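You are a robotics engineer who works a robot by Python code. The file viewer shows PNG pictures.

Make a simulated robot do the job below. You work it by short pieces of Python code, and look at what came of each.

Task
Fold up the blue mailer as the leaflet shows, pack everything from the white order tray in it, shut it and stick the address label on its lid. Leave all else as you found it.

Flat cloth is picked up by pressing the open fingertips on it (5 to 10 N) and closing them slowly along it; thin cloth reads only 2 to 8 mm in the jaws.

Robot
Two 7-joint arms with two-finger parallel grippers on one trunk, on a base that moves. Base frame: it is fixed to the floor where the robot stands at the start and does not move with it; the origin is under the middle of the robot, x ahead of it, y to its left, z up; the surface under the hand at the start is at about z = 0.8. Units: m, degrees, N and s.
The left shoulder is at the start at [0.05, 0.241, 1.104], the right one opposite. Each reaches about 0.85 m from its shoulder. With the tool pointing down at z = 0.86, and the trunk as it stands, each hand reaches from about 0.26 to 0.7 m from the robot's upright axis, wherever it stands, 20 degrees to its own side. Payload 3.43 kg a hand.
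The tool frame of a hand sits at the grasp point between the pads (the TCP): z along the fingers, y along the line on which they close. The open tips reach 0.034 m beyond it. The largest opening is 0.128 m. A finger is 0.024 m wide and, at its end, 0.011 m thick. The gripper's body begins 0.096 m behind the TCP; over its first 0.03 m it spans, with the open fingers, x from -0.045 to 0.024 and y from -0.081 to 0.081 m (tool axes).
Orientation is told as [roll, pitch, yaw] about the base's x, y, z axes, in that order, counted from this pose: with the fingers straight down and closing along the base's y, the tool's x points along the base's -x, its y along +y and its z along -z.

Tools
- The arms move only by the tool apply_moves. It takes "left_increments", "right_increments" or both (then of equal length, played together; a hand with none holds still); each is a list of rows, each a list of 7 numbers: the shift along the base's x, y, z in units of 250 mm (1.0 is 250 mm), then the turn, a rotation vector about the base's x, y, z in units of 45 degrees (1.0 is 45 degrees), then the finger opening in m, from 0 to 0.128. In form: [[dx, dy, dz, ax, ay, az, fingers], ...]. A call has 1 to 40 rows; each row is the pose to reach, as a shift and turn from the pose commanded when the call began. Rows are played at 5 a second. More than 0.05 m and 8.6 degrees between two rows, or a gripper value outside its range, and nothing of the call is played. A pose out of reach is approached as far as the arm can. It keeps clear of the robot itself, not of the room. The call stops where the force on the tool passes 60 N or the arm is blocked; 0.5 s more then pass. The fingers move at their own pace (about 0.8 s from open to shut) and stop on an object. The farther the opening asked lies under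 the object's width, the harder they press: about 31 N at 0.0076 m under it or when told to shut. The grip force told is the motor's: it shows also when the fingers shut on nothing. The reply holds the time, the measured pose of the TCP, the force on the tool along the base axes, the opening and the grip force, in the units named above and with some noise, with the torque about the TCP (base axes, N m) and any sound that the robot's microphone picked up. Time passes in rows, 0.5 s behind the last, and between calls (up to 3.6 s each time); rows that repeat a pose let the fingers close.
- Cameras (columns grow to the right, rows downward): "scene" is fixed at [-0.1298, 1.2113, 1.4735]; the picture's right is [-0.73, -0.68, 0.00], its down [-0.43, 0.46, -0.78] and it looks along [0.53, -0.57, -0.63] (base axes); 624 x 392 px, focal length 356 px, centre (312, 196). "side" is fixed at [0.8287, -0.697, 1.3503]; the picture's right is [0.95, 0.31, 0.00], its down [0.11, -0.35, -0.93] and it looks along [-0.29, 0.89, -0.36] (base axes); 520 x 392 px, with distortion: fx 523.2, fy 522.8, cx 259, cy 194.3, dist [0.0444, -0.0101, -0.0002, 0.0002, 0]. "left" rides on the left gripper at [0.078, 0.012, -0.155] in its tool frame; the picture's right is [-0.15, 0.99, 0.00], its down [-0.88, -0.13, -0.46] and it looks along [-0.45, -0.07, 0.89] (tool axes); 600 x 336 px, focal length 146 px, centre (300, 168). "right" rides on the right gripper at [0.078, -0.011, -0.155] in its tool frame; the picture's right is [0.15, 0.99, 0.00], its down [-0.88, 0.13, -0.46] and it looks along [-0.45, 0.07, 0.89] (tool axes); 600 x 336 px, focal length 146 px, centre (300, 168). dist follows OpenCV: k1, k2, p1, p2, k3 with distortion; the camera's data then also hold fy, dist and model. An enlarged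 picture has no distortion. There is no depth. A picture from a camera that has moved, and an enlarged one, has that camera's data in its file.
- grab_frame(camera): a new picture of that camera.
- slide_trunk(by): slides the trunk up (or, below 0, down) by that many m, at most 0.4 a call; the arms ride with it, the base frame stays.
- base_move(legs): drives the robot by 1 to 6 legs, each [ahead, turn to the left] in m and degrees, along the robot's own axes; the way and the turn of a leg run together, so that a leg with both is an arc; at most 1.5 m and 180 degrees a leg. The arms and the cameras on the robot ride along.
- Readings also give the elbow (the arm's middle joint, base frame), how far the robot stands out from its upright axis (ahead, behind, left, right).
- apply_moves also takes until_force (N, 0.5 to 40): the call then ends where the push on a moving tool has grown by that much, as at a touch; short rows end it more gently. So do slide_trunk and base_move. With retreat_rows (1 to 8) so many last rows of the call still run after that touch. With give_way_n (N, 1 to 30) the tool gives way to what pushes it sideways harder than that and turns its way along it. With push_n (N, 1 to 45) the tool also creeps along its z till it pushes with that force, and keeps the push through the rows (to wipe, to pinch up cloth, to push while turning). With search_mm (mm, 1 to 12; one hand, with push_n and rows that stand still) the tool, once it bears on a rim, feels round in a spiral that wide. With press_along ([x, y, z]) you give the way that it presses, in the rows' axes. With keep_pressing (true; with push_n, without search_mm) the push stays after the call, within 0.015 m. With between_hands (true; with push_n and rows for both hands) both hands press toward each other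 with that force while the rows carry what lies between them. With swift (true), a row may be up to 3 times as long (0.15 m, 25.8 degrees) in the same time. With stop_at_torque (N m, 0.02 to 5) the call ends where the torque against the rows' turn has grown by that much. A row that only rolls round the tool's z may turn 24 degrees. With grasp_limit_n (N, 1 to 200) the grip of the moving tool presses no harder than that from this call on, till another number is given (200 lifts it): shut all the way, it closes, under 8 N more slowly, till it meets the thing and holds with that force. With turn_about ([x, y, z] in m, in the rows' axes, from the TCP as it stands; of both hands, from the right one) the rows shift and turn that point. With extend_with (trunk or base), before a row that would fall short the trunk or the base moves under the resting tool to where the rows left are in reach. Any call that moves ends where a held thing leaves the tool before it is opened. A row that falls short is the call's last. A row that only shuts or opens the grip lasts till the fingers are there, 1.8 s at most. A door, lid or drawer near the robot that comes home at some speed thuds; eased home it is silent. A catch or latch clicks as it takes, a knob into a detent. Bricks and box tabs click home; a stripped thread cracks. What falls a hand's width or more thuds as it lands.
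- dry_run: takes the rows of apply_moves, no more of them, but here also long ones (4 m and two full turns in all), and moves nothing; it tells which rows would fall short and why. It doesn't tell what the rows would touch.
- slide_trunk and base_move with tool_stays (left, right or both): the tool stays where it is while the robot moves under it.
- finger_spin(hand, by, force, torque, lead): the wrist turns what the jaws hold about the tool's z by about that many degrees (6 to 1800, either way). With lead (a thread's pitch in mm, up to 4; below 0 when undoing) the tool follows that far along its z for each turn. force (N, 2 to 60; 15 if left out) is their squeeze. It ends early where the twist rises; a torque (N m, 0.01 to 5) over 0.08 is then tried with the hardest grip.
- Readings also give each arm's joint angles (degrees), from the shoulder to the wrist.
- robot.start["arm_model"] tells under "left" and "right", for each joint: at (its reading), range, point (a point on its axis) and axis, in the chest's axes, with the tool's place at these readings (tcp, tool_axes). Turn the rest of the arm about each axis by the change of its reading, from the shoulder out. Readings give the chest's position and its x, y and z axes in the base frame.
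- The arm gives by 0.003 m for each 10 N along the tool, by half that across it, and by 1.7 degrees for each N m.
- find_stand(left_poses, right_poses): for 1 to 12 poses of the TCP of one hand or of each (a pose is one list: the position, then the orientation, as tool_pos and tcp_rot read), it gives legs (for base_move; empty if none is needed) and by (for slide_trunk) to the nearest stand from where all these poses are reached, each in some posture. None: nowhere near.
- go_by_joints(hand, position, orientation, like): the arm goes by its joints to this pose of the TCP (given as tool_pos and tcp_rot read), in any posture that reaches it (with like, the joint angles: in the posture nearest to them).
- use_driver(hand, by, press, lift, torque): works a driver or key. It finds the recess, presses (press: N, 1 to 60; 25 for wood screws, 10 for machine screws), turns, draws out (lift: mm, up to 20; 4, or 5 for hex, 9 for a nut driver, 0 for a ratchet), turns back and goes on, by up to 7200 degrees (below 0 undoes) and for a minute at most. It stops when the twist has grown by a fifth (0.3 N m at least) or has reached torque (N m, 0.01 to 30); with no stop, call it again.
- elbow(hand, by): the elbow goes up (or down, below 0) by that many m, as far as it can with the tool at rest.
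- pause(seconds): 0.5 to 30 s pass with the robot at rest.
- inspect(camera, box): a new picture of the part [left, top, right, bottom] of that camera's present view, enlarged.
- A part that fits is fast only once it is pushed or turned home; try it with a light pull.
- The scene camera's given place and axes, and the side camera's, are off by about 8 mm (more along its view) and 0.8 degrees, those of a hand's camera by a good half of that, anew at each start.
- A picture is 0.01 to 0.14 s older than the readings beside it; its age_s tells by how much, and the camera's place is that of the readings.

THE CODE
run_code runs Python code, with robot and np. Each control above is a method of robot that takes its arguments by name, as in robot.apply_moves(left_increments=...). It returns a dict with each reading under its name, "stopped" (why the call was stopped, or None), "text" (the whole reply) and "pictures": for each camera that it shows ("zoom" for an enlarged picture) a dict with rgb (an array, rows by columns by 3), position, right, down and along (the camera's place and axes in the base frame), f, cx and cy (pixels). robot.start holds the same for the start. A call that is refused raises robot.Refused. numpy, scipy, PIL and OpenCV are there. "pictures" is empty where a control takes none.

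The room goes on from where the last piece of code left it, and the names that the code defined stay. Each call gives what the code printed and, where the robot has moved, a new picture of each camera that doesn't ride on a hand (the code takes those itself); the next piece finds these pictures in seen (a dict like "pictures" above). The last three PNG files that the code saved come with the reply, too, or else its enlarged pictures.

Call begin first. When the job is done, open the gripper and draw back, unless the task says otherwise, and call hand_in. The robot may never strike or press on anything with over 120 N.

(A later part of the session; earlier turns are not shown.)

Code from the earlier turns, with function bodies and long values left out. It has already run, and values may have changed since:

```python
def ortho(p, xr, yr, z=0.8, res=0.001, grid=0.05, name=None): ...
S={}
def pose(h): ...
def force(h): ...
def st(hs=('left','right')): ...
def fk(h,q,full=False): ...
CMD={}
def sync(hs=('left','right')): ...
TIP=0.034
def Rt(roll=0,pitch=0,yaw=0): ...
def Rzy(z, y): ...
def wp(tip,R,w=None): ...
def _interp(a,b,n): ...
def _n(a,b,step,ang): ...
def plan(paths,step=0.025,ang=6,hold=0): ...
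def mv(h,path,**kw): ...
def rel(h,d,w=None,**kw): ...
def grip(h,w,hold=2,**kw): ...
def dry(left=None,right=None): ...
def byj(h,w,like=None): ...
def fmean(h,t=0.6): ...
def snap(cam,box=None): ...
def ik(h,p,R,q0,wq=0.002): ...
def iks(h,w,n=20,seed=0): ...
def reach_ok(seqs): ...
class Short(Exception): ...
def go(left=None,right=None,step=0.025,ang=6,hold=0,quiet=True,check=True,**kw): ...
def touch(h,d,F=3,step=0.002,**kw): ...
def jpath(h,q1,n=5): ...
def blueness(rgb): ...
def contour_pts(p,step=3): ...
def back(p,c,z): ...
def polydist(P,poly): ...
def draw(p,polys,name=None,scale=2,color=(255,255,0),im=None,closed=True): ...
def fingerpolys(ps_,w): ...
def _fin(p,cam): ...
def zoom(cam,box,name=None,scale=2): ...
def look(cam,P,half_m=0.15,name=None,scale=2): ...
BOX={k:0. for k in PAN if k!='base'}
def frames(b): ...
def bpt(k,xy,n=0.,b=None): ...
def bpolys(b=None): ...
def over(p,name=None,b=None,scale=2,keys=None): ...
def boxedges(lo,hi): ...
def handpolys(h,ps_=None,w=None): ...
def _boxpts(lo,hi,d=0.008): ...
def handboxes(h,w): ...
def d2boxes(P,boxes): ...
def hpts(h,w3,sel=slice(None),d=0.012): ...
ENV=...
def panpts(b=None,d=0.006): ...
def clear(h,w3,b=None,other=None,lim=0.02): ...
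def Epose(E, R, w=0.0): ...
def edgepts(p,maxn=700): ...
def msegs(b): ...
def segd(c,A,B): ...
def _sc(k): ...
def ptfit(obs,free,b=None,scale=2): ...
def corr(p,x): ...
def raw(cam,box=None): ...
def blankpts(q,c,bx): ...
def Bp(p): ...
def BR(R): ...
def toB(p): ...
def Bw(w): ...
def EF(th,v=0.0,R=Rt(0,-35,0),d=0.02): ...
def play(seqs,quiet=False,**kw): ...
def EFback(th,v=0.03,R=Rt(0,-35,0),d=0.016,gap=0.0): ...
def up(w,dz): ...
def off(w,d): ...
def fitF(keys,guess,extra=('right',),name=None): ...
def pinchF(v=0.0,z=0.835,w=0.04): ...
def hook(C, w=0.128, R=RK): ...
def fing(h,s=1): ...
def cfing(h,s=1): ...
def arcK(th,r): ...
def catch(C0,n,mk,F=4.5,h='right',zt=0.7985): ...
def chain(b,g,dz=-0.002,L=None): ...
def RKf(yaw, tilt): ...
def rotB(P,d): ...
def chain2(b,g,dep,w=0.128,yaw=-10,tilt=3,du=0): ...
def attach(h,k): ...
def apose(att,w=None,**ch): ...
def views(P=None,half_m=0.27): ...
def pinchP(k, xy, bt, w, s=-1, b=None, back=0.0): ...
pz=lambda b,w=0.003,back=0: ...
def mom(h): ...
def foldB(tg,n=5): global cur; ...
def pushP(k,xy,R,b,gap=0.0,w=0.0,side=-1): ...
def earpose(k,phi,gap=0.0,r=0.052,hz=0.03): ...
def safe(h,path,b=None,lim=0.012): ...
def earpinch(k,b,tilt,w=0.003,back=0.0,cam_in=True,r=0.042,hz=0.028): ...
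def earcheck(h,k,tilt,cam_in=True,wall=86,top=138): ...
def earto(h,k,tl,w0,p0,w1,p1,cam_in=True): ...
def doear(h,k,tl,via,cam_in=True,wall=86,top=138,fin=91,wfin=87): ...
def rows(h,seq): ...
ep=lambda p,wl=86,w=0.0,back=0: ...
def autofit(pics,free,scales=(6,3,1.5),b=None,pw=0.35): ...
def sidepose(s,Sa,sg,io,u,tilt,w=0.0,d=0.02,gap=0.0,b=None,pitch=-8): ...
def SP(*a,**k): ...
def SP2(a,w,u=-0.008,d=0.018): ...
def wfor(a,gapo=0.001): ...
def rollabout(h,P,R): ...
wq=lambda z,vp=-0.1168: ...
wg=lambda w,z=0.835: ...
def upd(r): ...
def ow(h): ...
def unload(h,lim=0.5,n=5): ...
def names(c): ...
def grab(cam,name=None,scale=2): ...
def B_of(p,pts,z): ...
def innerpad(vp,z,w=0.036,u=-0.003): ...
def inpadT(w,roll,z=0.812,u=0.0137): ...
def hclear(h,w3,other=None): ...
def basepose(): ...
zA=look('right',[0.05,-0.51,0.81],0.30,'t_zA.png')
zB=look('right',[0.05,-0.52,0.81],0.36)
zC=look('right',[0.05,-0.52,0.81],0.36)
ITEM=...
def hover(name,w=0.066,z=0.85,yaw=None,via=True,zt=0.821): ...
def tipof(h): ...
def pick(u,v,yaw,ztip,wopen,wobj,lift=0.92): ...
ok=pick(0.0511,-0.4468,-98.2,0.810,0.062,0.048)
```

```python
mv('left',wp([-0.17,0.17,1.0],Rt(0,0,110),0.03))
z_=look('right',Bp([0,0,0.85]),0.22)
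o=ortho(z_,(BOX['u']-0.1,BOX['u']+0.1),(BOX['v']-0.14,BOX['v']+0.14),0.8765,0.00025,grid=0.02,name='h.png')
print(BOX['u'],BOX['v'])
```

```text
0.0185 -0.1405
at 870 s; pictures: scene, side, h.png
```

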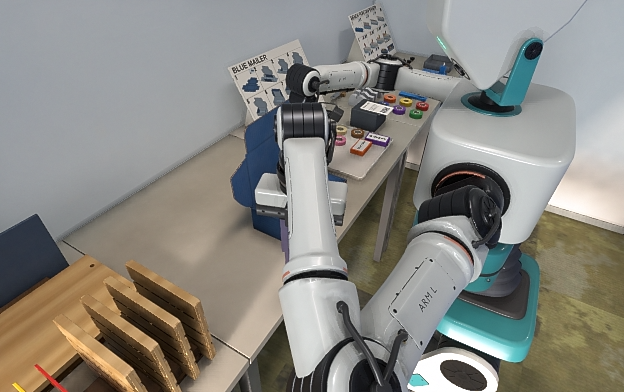

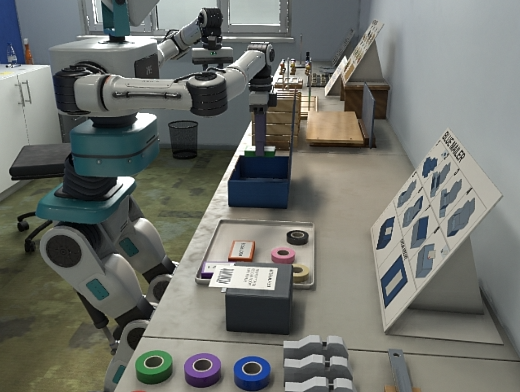

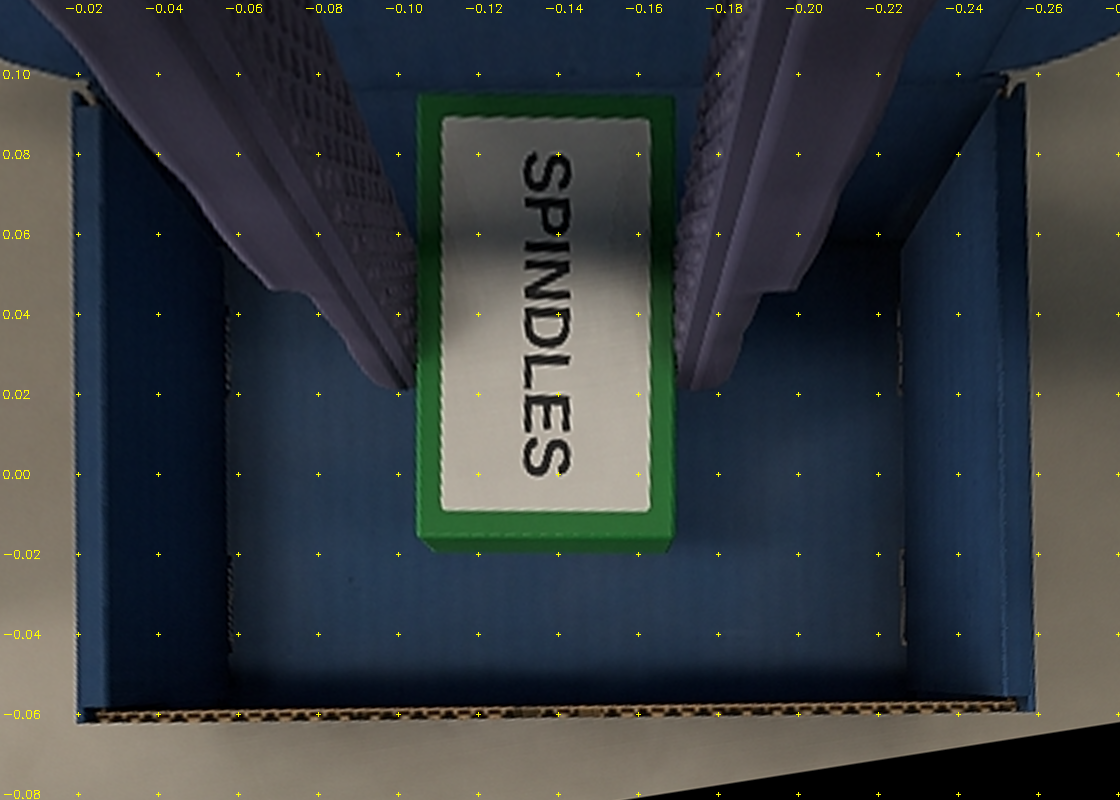

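```python
BOX.update(u=0.0185,v=-0.1387,yaw=0.6,SL=90,SR=90,spR=90,IR=90,F=89.5,B=89,lid=0)
def place(bu,bv,ztip,wopen,ret=0.92):
    h='right'; R_=BR(Rt(0,0,0))
    pth=[wp(Bp([bu,bv,0.915]),R_,None),wp(Bp([bu,bv,ztip+0.008]),R_,None)]
    safe(h,pth); mv(h,pth[0]); mv(h,pth[1],step=0.012)
    print(' above',tipof(h).round(4),force(h).round(1))
    r=mv(h,wp(Bp([bu,bv,ztip-0.008]),R_,None),step=0.0015,until_force=2.5)
    print(' set',toB(tipof(h)).round(4),force(h).round(1),bool(r['stopped']))
    if not r['stopped']: return False
    grip(h,wopen,hold=3); print(' open',ow(h),force(h).round(1))
    rel(h,[0,0,0.025],step=0.008); mv(h,wp(Bp([bu-0.01,bv,ret]),R_,None))
    return True
place(0.015,0.061,0.810,0.055)
g=grab('right','a_r.png')
```

```text
min clearance {}
 above [ 0.0323 -0.0772  0.8184] [-0.1  0.6 -0.6]
 set [0.0159 0.0614 0.8098] [-0.8 -0.   0.4] True
 open 0.0604 [-0.3 -0.6  0.5]
at 880 s; pictures: scene, side, a_r.png
```

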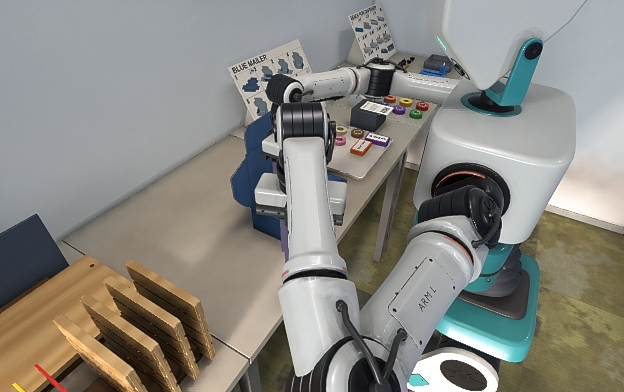

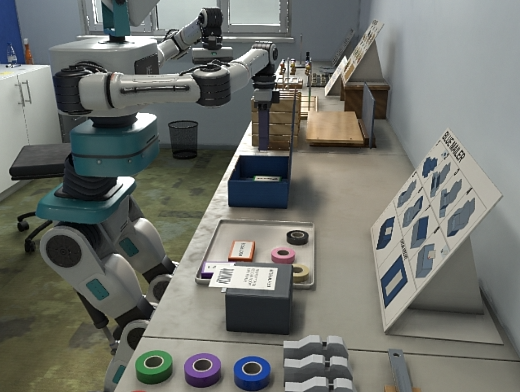

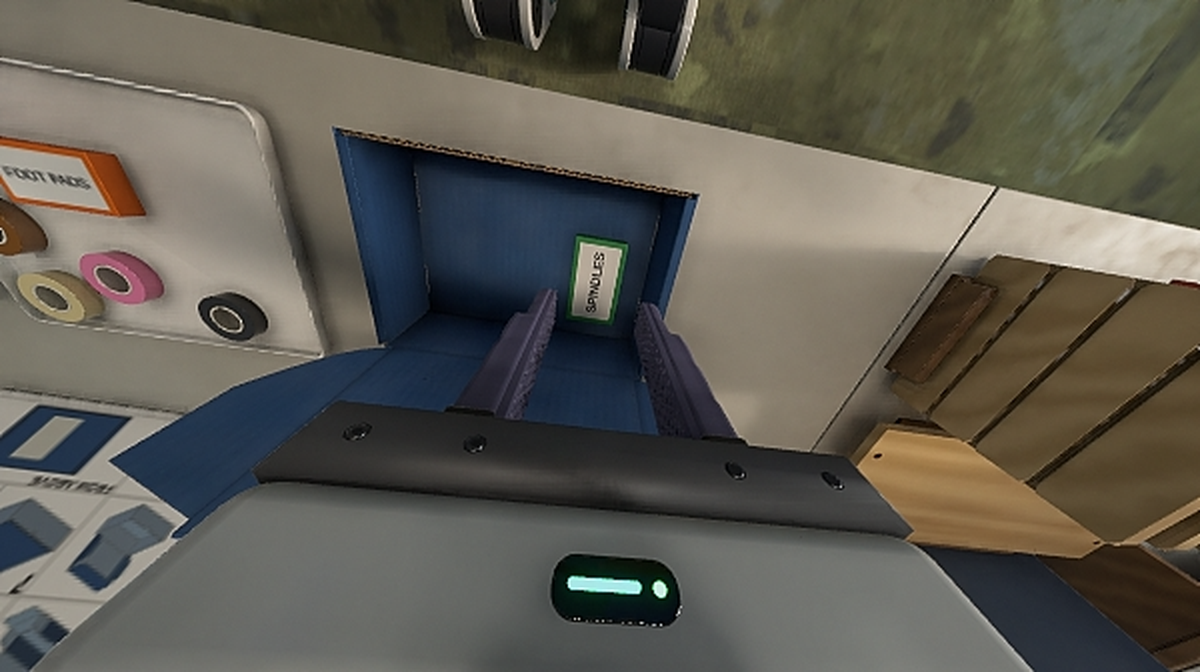

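```python
def totray(): 
    pth=[wp(Bp([-0.015,-0.10,0.925]),BR(Rt(0,0,0)),0.064),wp([-0.02,-0.37,0.925],Rt(0,0,-30),0.064)]
    safe('right',pth); mv('right',pth,ang=7)
def tobox(yaw):
    pth=[wp([-0.01,-0.38,0.925],Rt(0,0,yaw/2),None),wp(Bp([-0.01,-0.12,0.925]),BR(Rt(0,0,0)),None)]
    safe('right',pth); mv('right',pth,ang=7)
totray()
o,z_=hover('orange')
```

```text
min clearance {}
min clearance {}
at 887 s; pictures: scene, side, h.png
```

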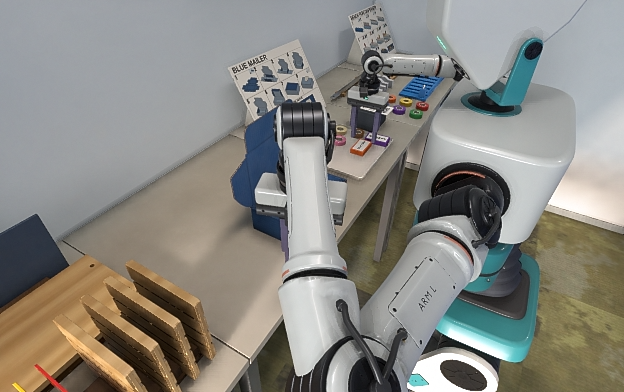

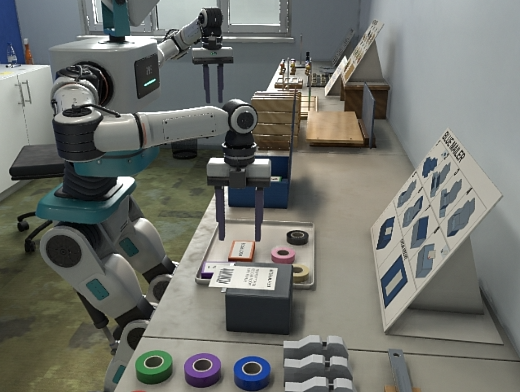

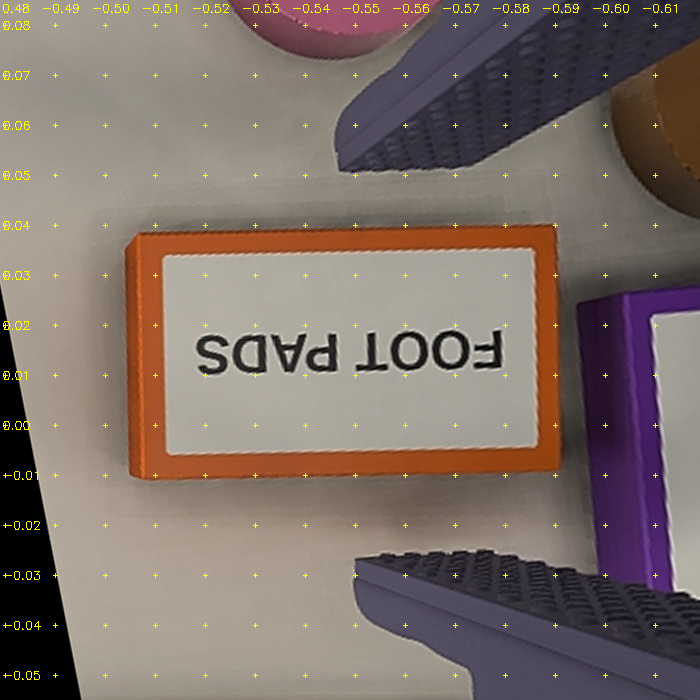

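```python
ok=pick(0.0148,-0.549,-88.8,0.810,0.062,0.048)
if ok:
    tobox(-88); ok=place(0.015,0.061,0.829,0.056)
    g=grab('right','a_r.png')
if ok:
    totray()
    w_=wp([-0.013,-0.632,0.85],Rt(0,0,4.7),0.062)
    print(reach_ok(plan({'right':[up(w_,0.08),w_,up(w_,-0.04)]},0.025,7,0)), safe('right',[up(w_,0.08),w_,up(w_,-0.035)]))
```

```text
down [ 0.0133 -0.5494  0.8104] [ 0.9 -1.  -0.5] 
grip 0.049 14.5 [ 0.1 -1.   0.4]
lifted 0.049 [ 0.67  0.27 -0.6 ] None
min clearance {}
min clearance {}
 above [ 0.0315 -0.078   0.837 ] [ 0.4  0.1 -1.4]
 set [0.013  0.0599 0.8255] [ 0.6 -0.1  0.7] True
 open 0.0559 [-0.1 -0.2  0.5]
min clearance {}
min clearance {'tray': 1}
(True, 'every row is in reach') {'tray': 1}
at 910 s; pictures: scene, side, a_r.png
```

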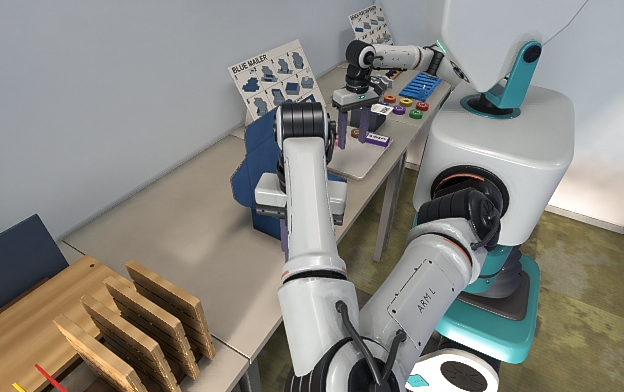

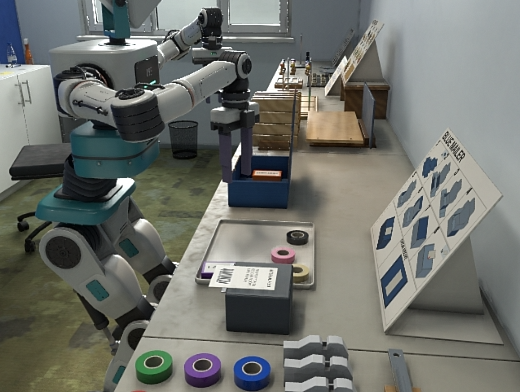

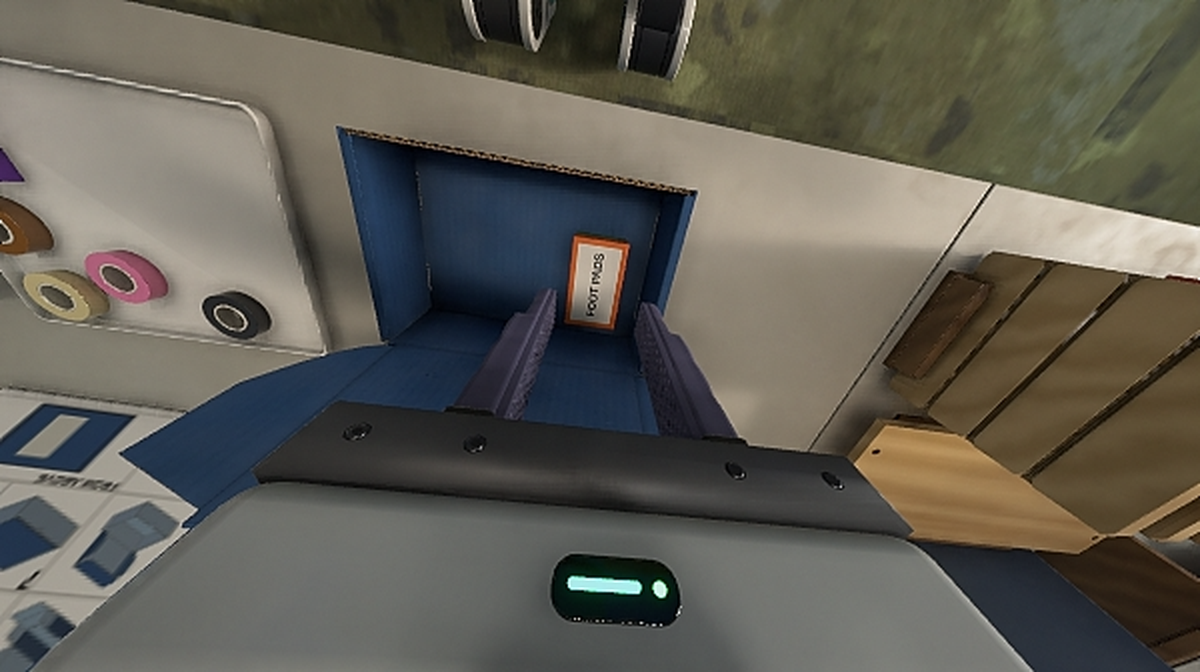

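```python
ENV['label']=((-0.02,-0.80,0.87),(0.12,-0.71,0.90))
o,z_=hover('purple',w=0.062,zt=0.8195)
o=ortho(z_,(-0.083,0.057),(-0.702,-0.562),0.813,0.0002,grid=0.01,name='h2.png')
st(('right',))
```

```text
min clearance {}
right tcp [-0.0121 -0.6316  0.8835] tip [-0.0121 -0.6316  0.8495] rpy [0.  0.1 4.9] F [ 0.5 -0.4  0.4] M [-0.   -0.01 -0.05] w 0.0617 g 0.0 q [76, 79, -76, 97, -92, 91, -168]
at 913 s; pictures: scene, side, h.png, h2.png
```

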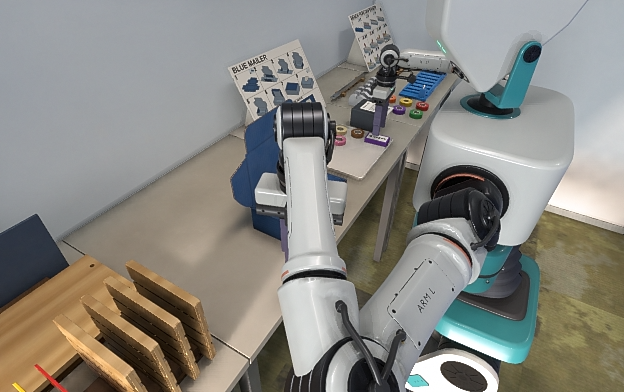

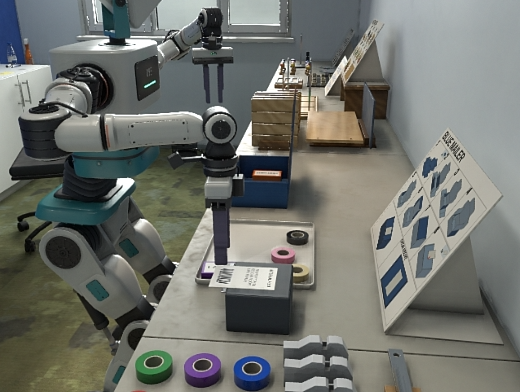

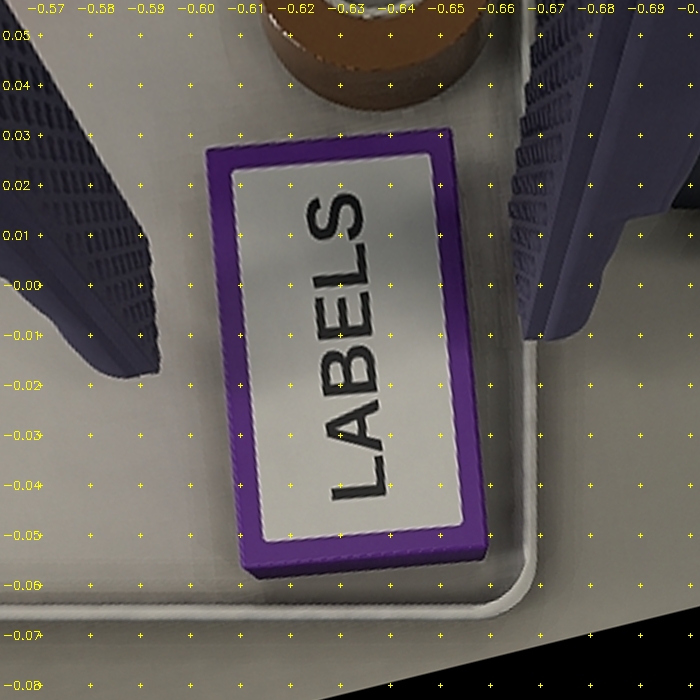

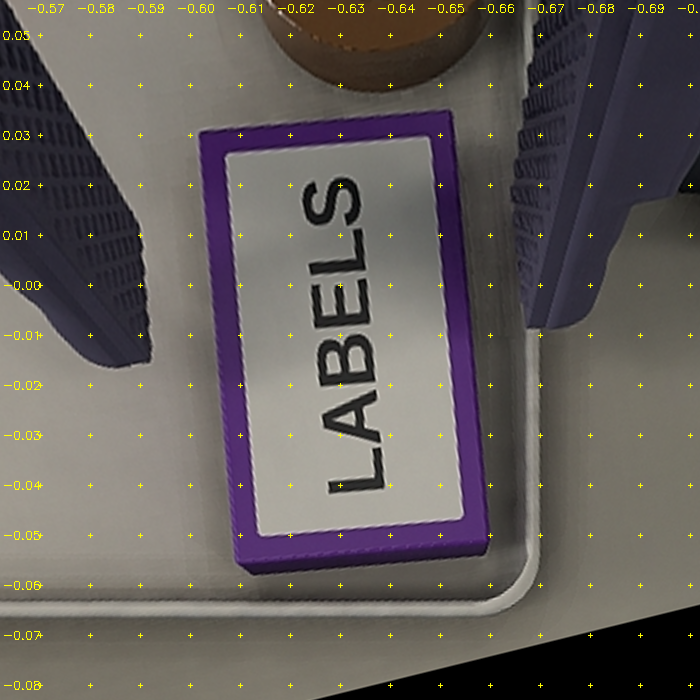

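```python
h='right'
def shallow(u,v,yaw,wopen,wobj,d,yaw2=None):
    R_=Rt(0,0,yaw)
    mv(h,wp([u,v,0.826],R_,wopen),hold=2)
    r=mv(h,wp([u,v,0.809],R_,wopen),step=0.001,until_force=2)
    print('down',tipof(h).round(4),force(h).round(1),bool(r['stopped']))
    if r['stopped']: rel(h,[0,0,0.0008])
    z0=tipof(h)[2]
    grip(h,wobj-0.012,hold=4,grasp_limit_n=15); print('grip',tipof(h).round(4),ow(h),S['right_finger_force'],force(h).round(1))
    rel(h,[0,0,0.004],step=0.002); print('up',ow(h),force(h).round(1))
    R2=Rt(0,0,yaw if yaw2 is None else yaw2)
    mv(h,wp([u+d[0],v+d[1],z0+0.004],R2,None),step=0.006); print('moved',ow(h),force(h).round(1))
    r=mv(h,wp([u+d[0],v+d[1],z0-0.003],R2,None),step=0.001,until_force=2); print('set',tipof(h).round(4),bool(r['stopped']))
    grip(h,wopen+0.004,hold=3)
shallow(-0.0124,-0.6316,4.8,0.057,0.049,(0.0,0.05),yaw2=0)
z_=look('right',[-0.0124,-0.5816,0.82],0.13); o=ortho(z_,(-0.0824,0.0576),(-0.6516,-0.5116),0.8195,0.0002,grid=0.01,name='h.png')
```

```text
down [-0.0114 -0.6298  0.8142] [ 0.  -0.3 -0.1] True
grip [-0.0093 -0.6308  0.8134] 0.0493 14.5 [ 0.6 -0.2  0.9]
up 0.0493 [ 0.5 -0.1 -0.5]
moved 0.0493 [ 0.3 -0.4 -1.2]
set [-0.0115 -0.5816  0.8139] True
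at 926 s; pictures: scene, side, h.png
```

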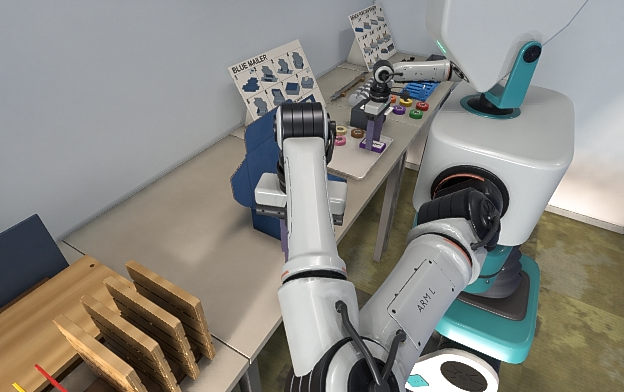

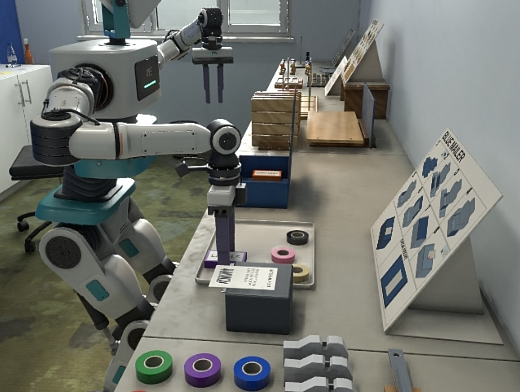

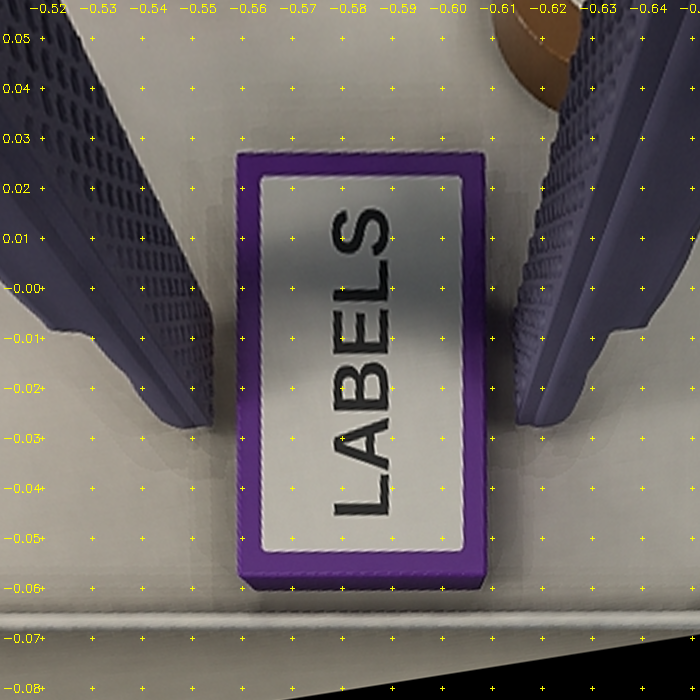

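```python
ok=pick(-0.0148,-0.5832,0,0.809,0.062,0.049)
if ok:
    tobox(0); ok=place(0.015,0.061,0.841,0.056)
    g=grab('right','a_r.png')
if ok:
    totray()
    o,z_=hover('black',w=0.066,yaw=-20,zt=0.819)
    st(('right',))
```

```text
down [-0.0157 -0.5853  0.8092] [-0.5 -0.4  0.1] 
grip 0.0491 14.4 [-0.5  0.   0.3]
lifted 0.0491 [-0.91  0.5  -0.6 ] None
min clearance {}
min clearance {}
 above [ 0.0313 -0.0778  0.8516] [ 0.4 -0.3 -0.5]
 set [0.014  0.0598 0.844 ] [0.7 0.4 0.6] True
 open 0.0564 [ 0.5 -0.5  0.5]
min clearance {}
min clearance {}
right tcp [ 0.1311 -0.4592  0.882 ] tip [ 0.131  -0.4592  0.848 ] rpy [ -0.1   0.  -20. ] F [-0.9  0.7  0.5] M [ 0.01 -0.    0.  ] w 0.0662 g 0.1 q [83, 41, -80, 72, -97, 94, -130]
at 951 s; pictures: scene, side, a_r.png, h.png
```

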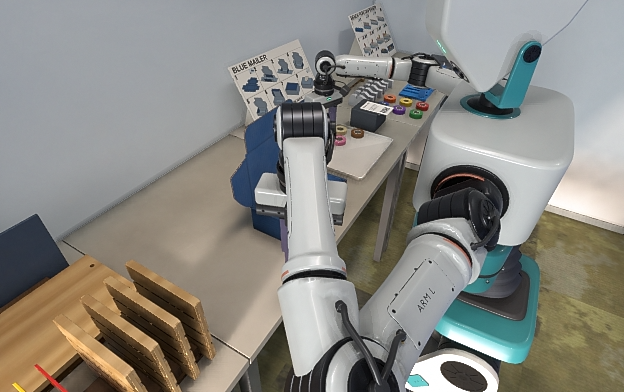

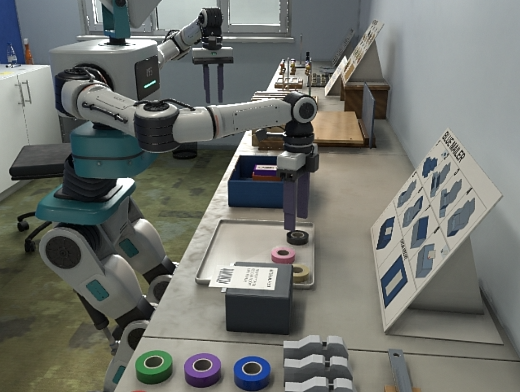

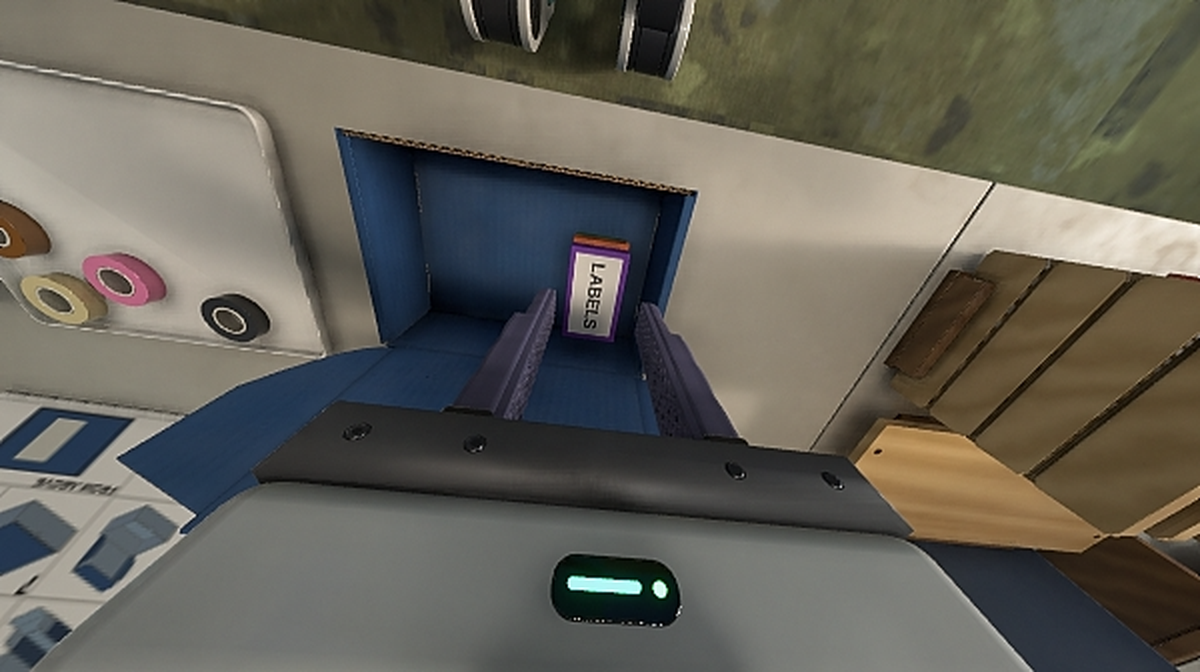

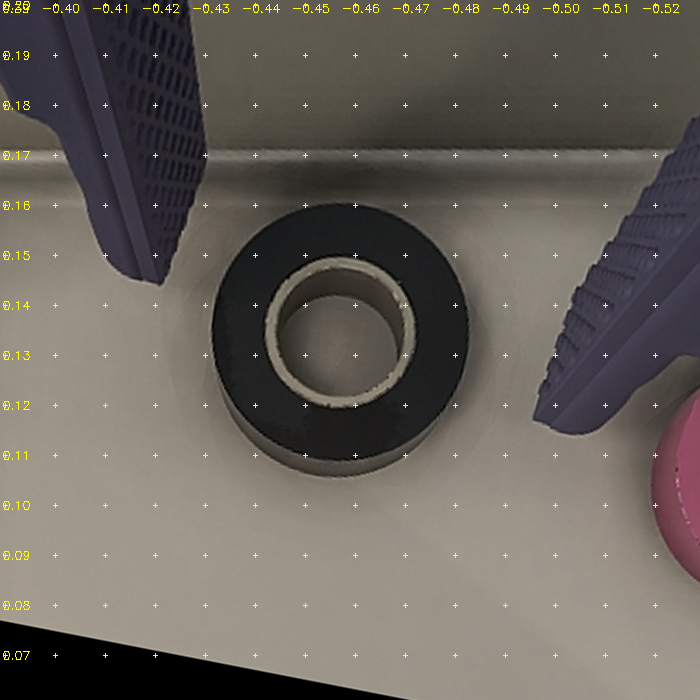

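```python
ok=pick(0.1333,-0.4575,-8,0.808,0.064,0.051)
if ok:
    tobox(-8); ok=place(0.020,-0.056,0.808,0.058)
    g=grab('right','a_r.png')
if ok:
    totray()
    o,z_=hover('pink',w=0.066,yaw=-45,zt=0.820)
```

```text
down [ 0.1345 -0.4564  0.806 ] [-0.1 -0.2 -0.6] 
grip 0.051 14.9 [ 0.2  0.5 -0.9]
lifted 0.051 [0.02 0.1  0.7 ] None
min clearance {}
min clearance {}
 above [ 0.0393 -0.1937  0.8166] [0.  0.1 0.2]
 set [ 0.021  -0.0562  0.8063] [-0.2  0.9 -1. ] True
 open 0.0583 [-0.4 -0.2  0. ]
min clearance {}
min clearance {}
at 975 s; pictures: scene, side, a_r.png, h.png
```

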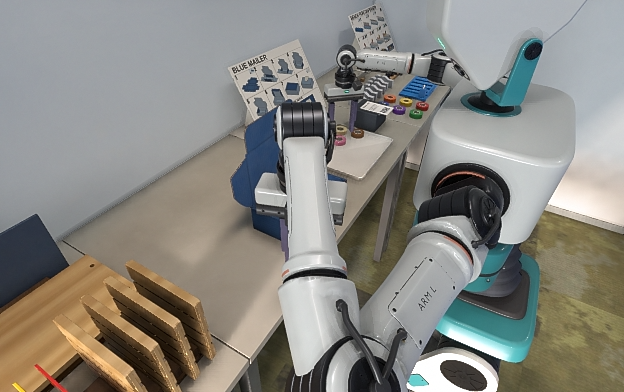

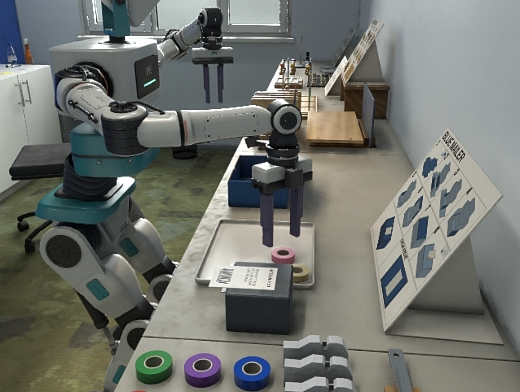

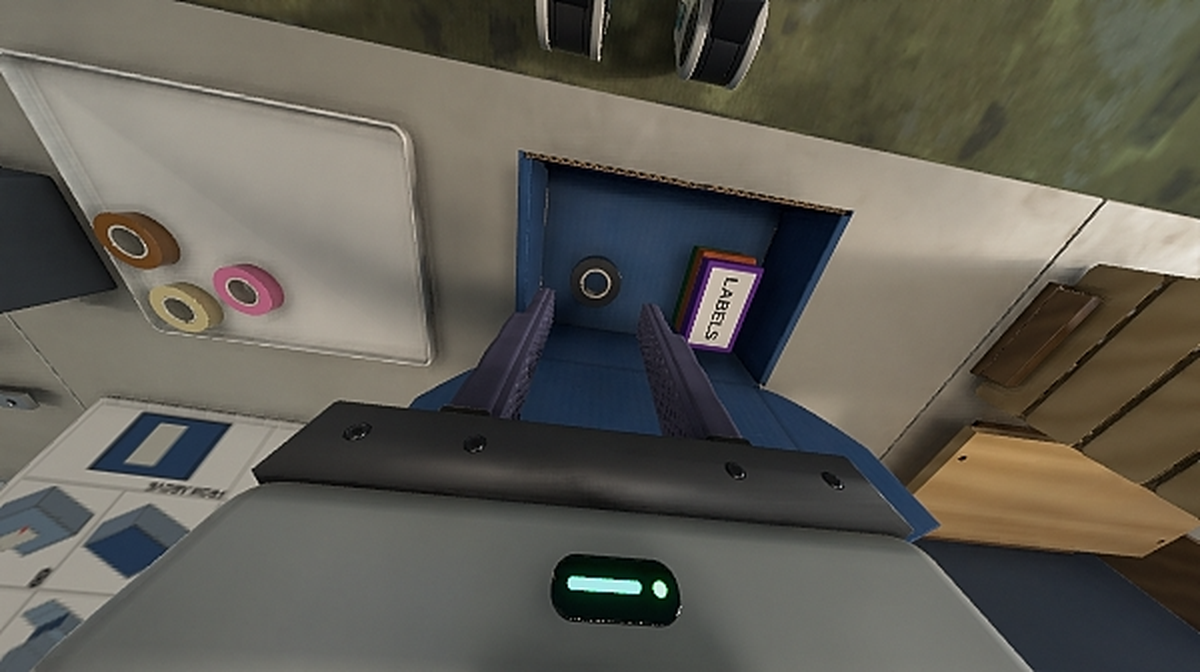

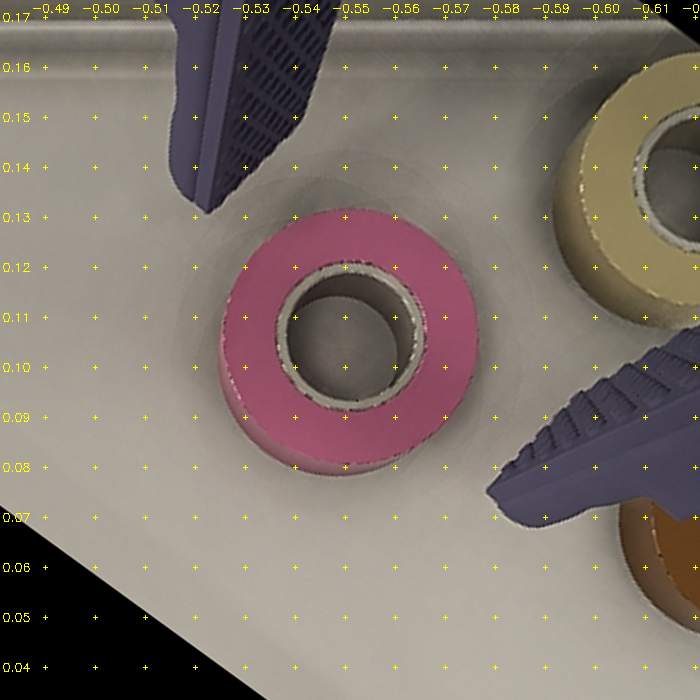

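```python
ok=pick(0.1055,-0.551,-45,0.809,0.064,0.051)
if ok:
    tobox(-45); ok=place(-0.018,-0.011,0.808,0.058)
    g=grab('right','a_r.png')
if ok:
    totray()
    o,z_=hover('brown',w=0.064,yaw=-72,zt=0.820)
    print(clear('right',CMD['right']+(0.064,)))
```

```text
down [ 0.1056 -0.5512  0.8105] [0.1 0.6 0.7] 
grip 0.0506 14.1 [ 0.8 -1.3  0.3]
lifted 0.0506 [-0.59  0.13 -0.2 ] None
min clearance {}
min clearance {}
 above [ 3.000e-04 -1.497e-01  8.159e-01] [ 0.2 -0.5 -0.1]
 set [-0.0188 -0.0097  0.8079] [ 0.1 -0.6  1.1] True
 open 0.0577 [ 0.1  0.3 -0.8]
min clearance {}
min clearance {}
{}
at 1002 s; pictures: scene, side, a_r.png, h.png
```

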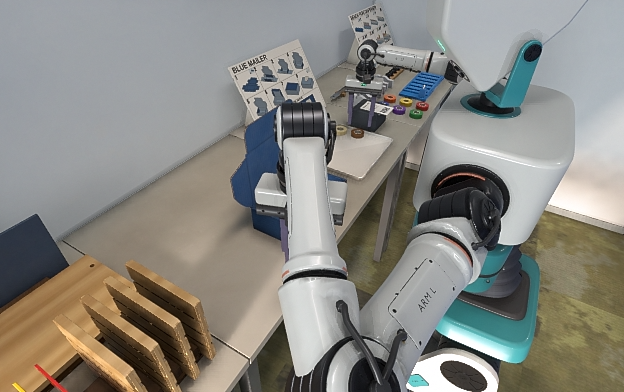

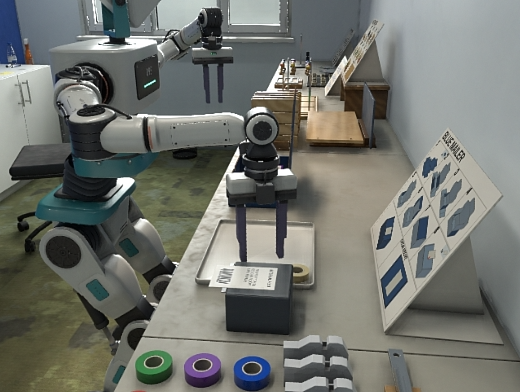

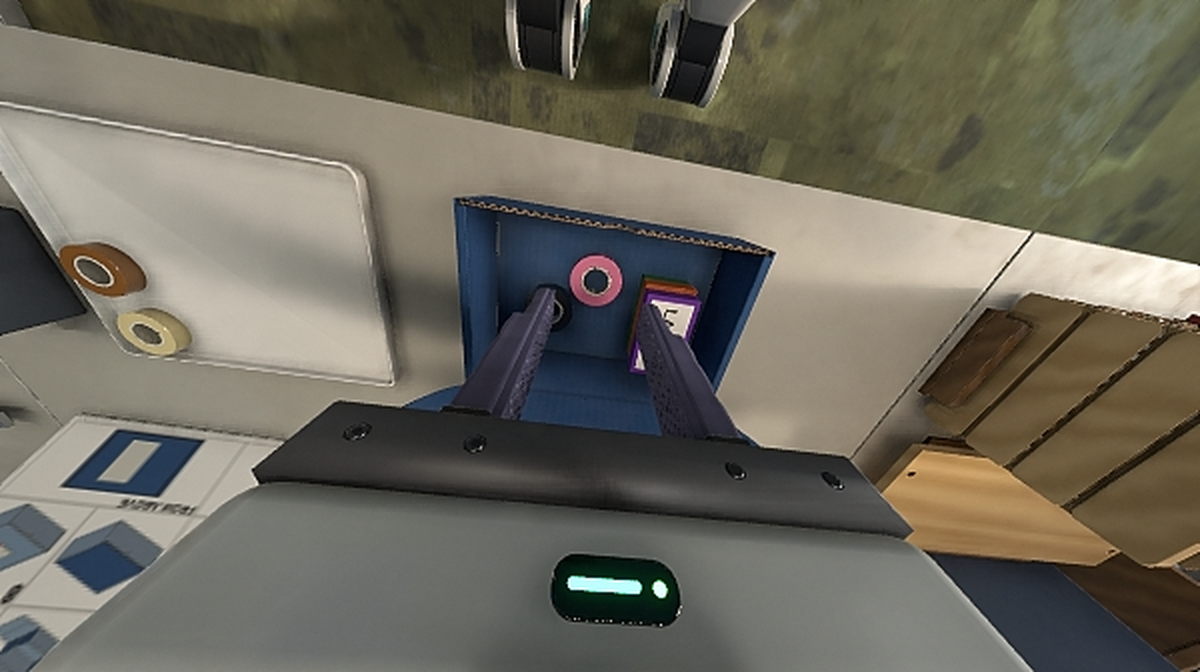

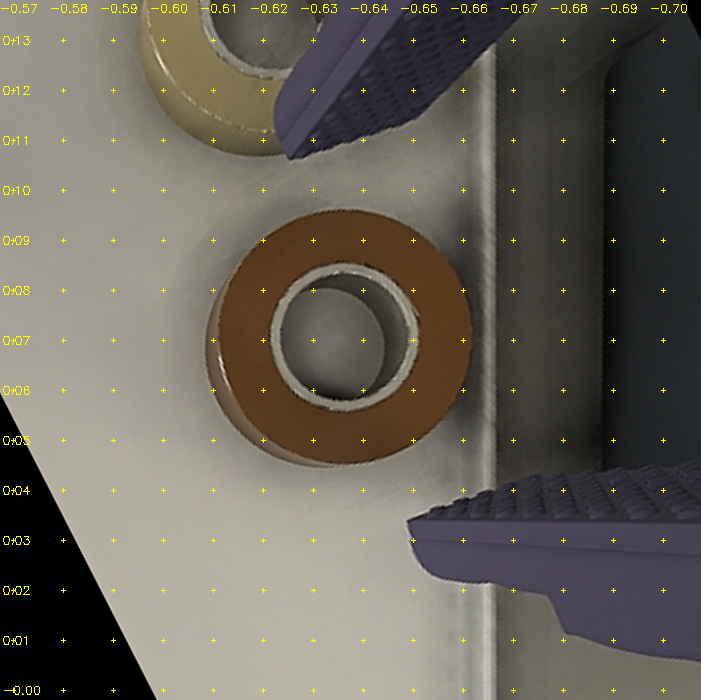

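```python
ok=pick(0.0698,-0.6365,-105,0.809,0.057,0.051)
if ok:
    tobox(-105); ok=place(0.020,-0.056,0.8245,0.058)
    g=grab('right','a_r.png')
if ok:
    totray()
    o,z_=hover('cream',w=0.060,yaw=-10,zt=0.820)
    print(clear('right',CMD['right']+(0.06,)))
```

```text
down [ 0.0699 -0.6355  0.8101] [ 0.3 -0.1  0.3] 
grip 0.0501 15.1 [-0.7 -0.4  0.4]
lifted 0.0501 [-0.51  0.01 -0.7 ] None
min clearance {}
min clearance {}
 above [ 0.0408 -0.1947  0.8327] [ 0.2  0.6 -0.6]
 set [ 0.0193 -0.0557  0.8239] [ 0.2 -0.1  0.7] True
 open 0.0576 [ 0.3 -0.7 -0.5]
min clearance {}
min clearance {}
{}
at 1029 s; pictures: scene, side, a_r.png, h.png
```

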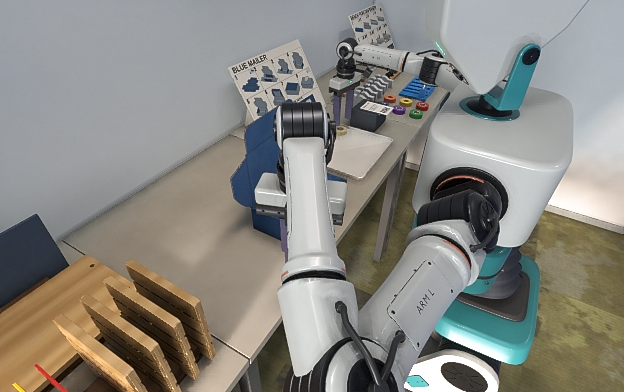

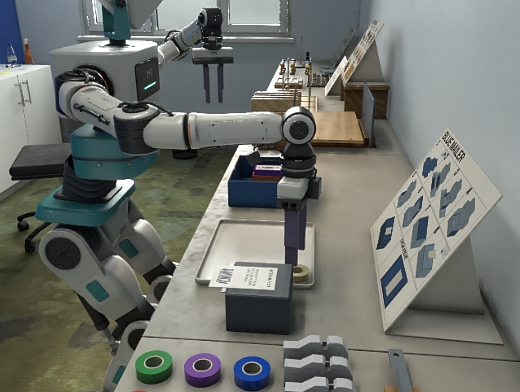

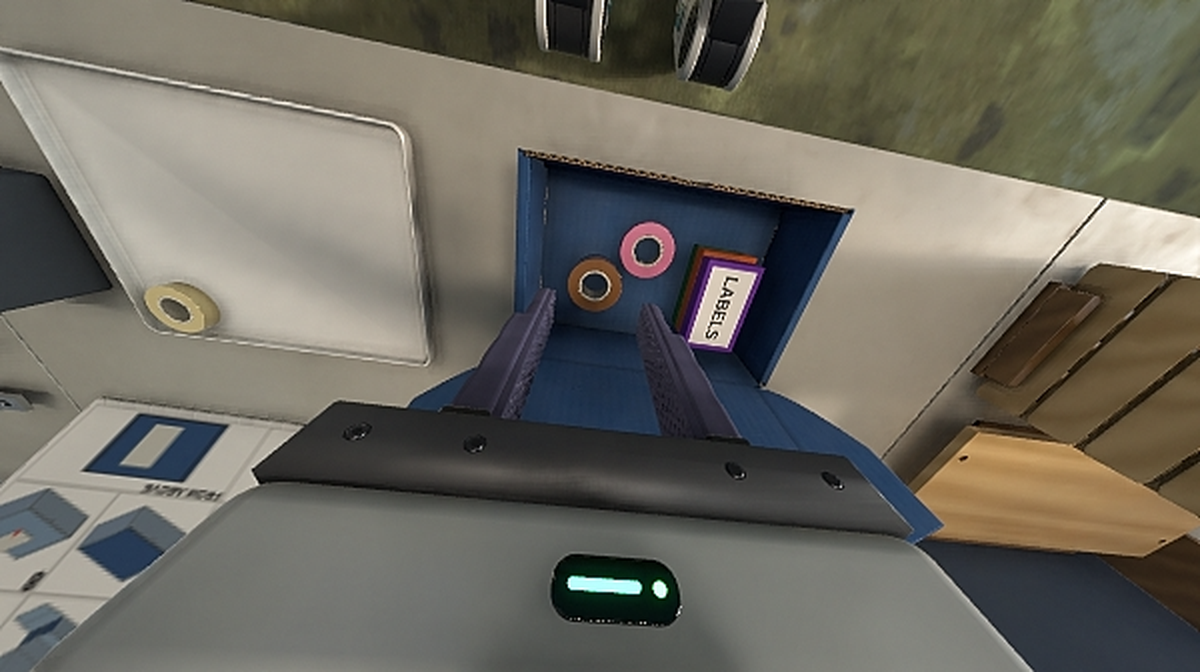

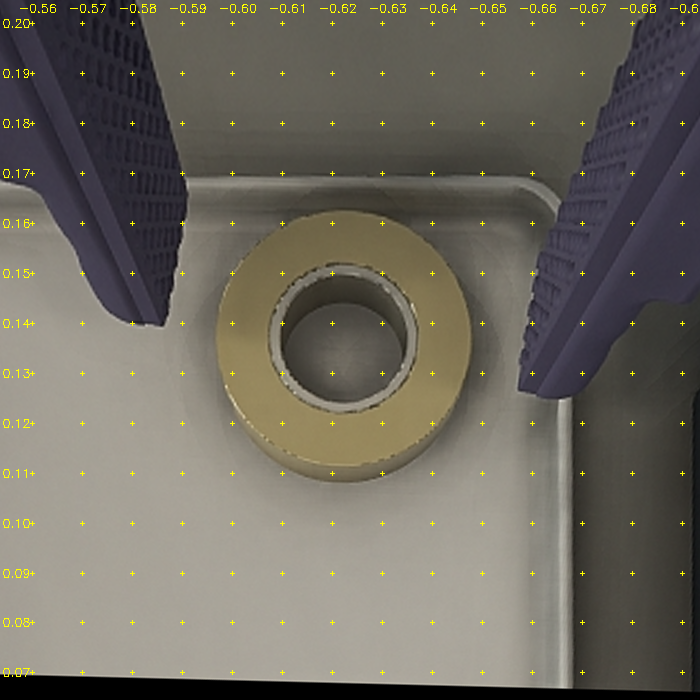

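```python
ok=pick(0.136,-0.6218,-5,0.809,0.058,0.051)
if ok:
    tobox(-5); ok=place(-0.018,-0.0105,0.8245,0.058)
    mv('right',wp(Bp([0.0,-0.02,0.93]),BR(Rt(0,0,0)),0.11),hold=2)
    g=grab('right','a_r.png')
    z_=look('right',Bp([0,0,0.85]),0.22)
    o=ortho(z_,(BOX['u']-0.1,BOX['u']+0.1),(BOX['v']-0.14,BOX['v']+0.14),0.8765,0.00025,grid=0.02,name='h.png')
```

```text
down [ 0.1362 -0.6219  0.8101] [-0.4 -0.2  0.4] 
grip 0.0509 14.9 [ 0.6 -0.5  0.7]
lifted 0.0509 [ 0.41 -0.5  -0.9 ] None
min clearance {}
min clearance {}
 above [ 0.001  -0.1505  0.8309] [ 0.   0.2 -0.4]
 set [-0.0166 -0.0111  0.8235] [-0.3  0.3 -0.2] True
 open 0.058 [ 0.4 -0.6 -0.4]
at 1050 s; pictures: scene, side, a_r.png, h.png
```

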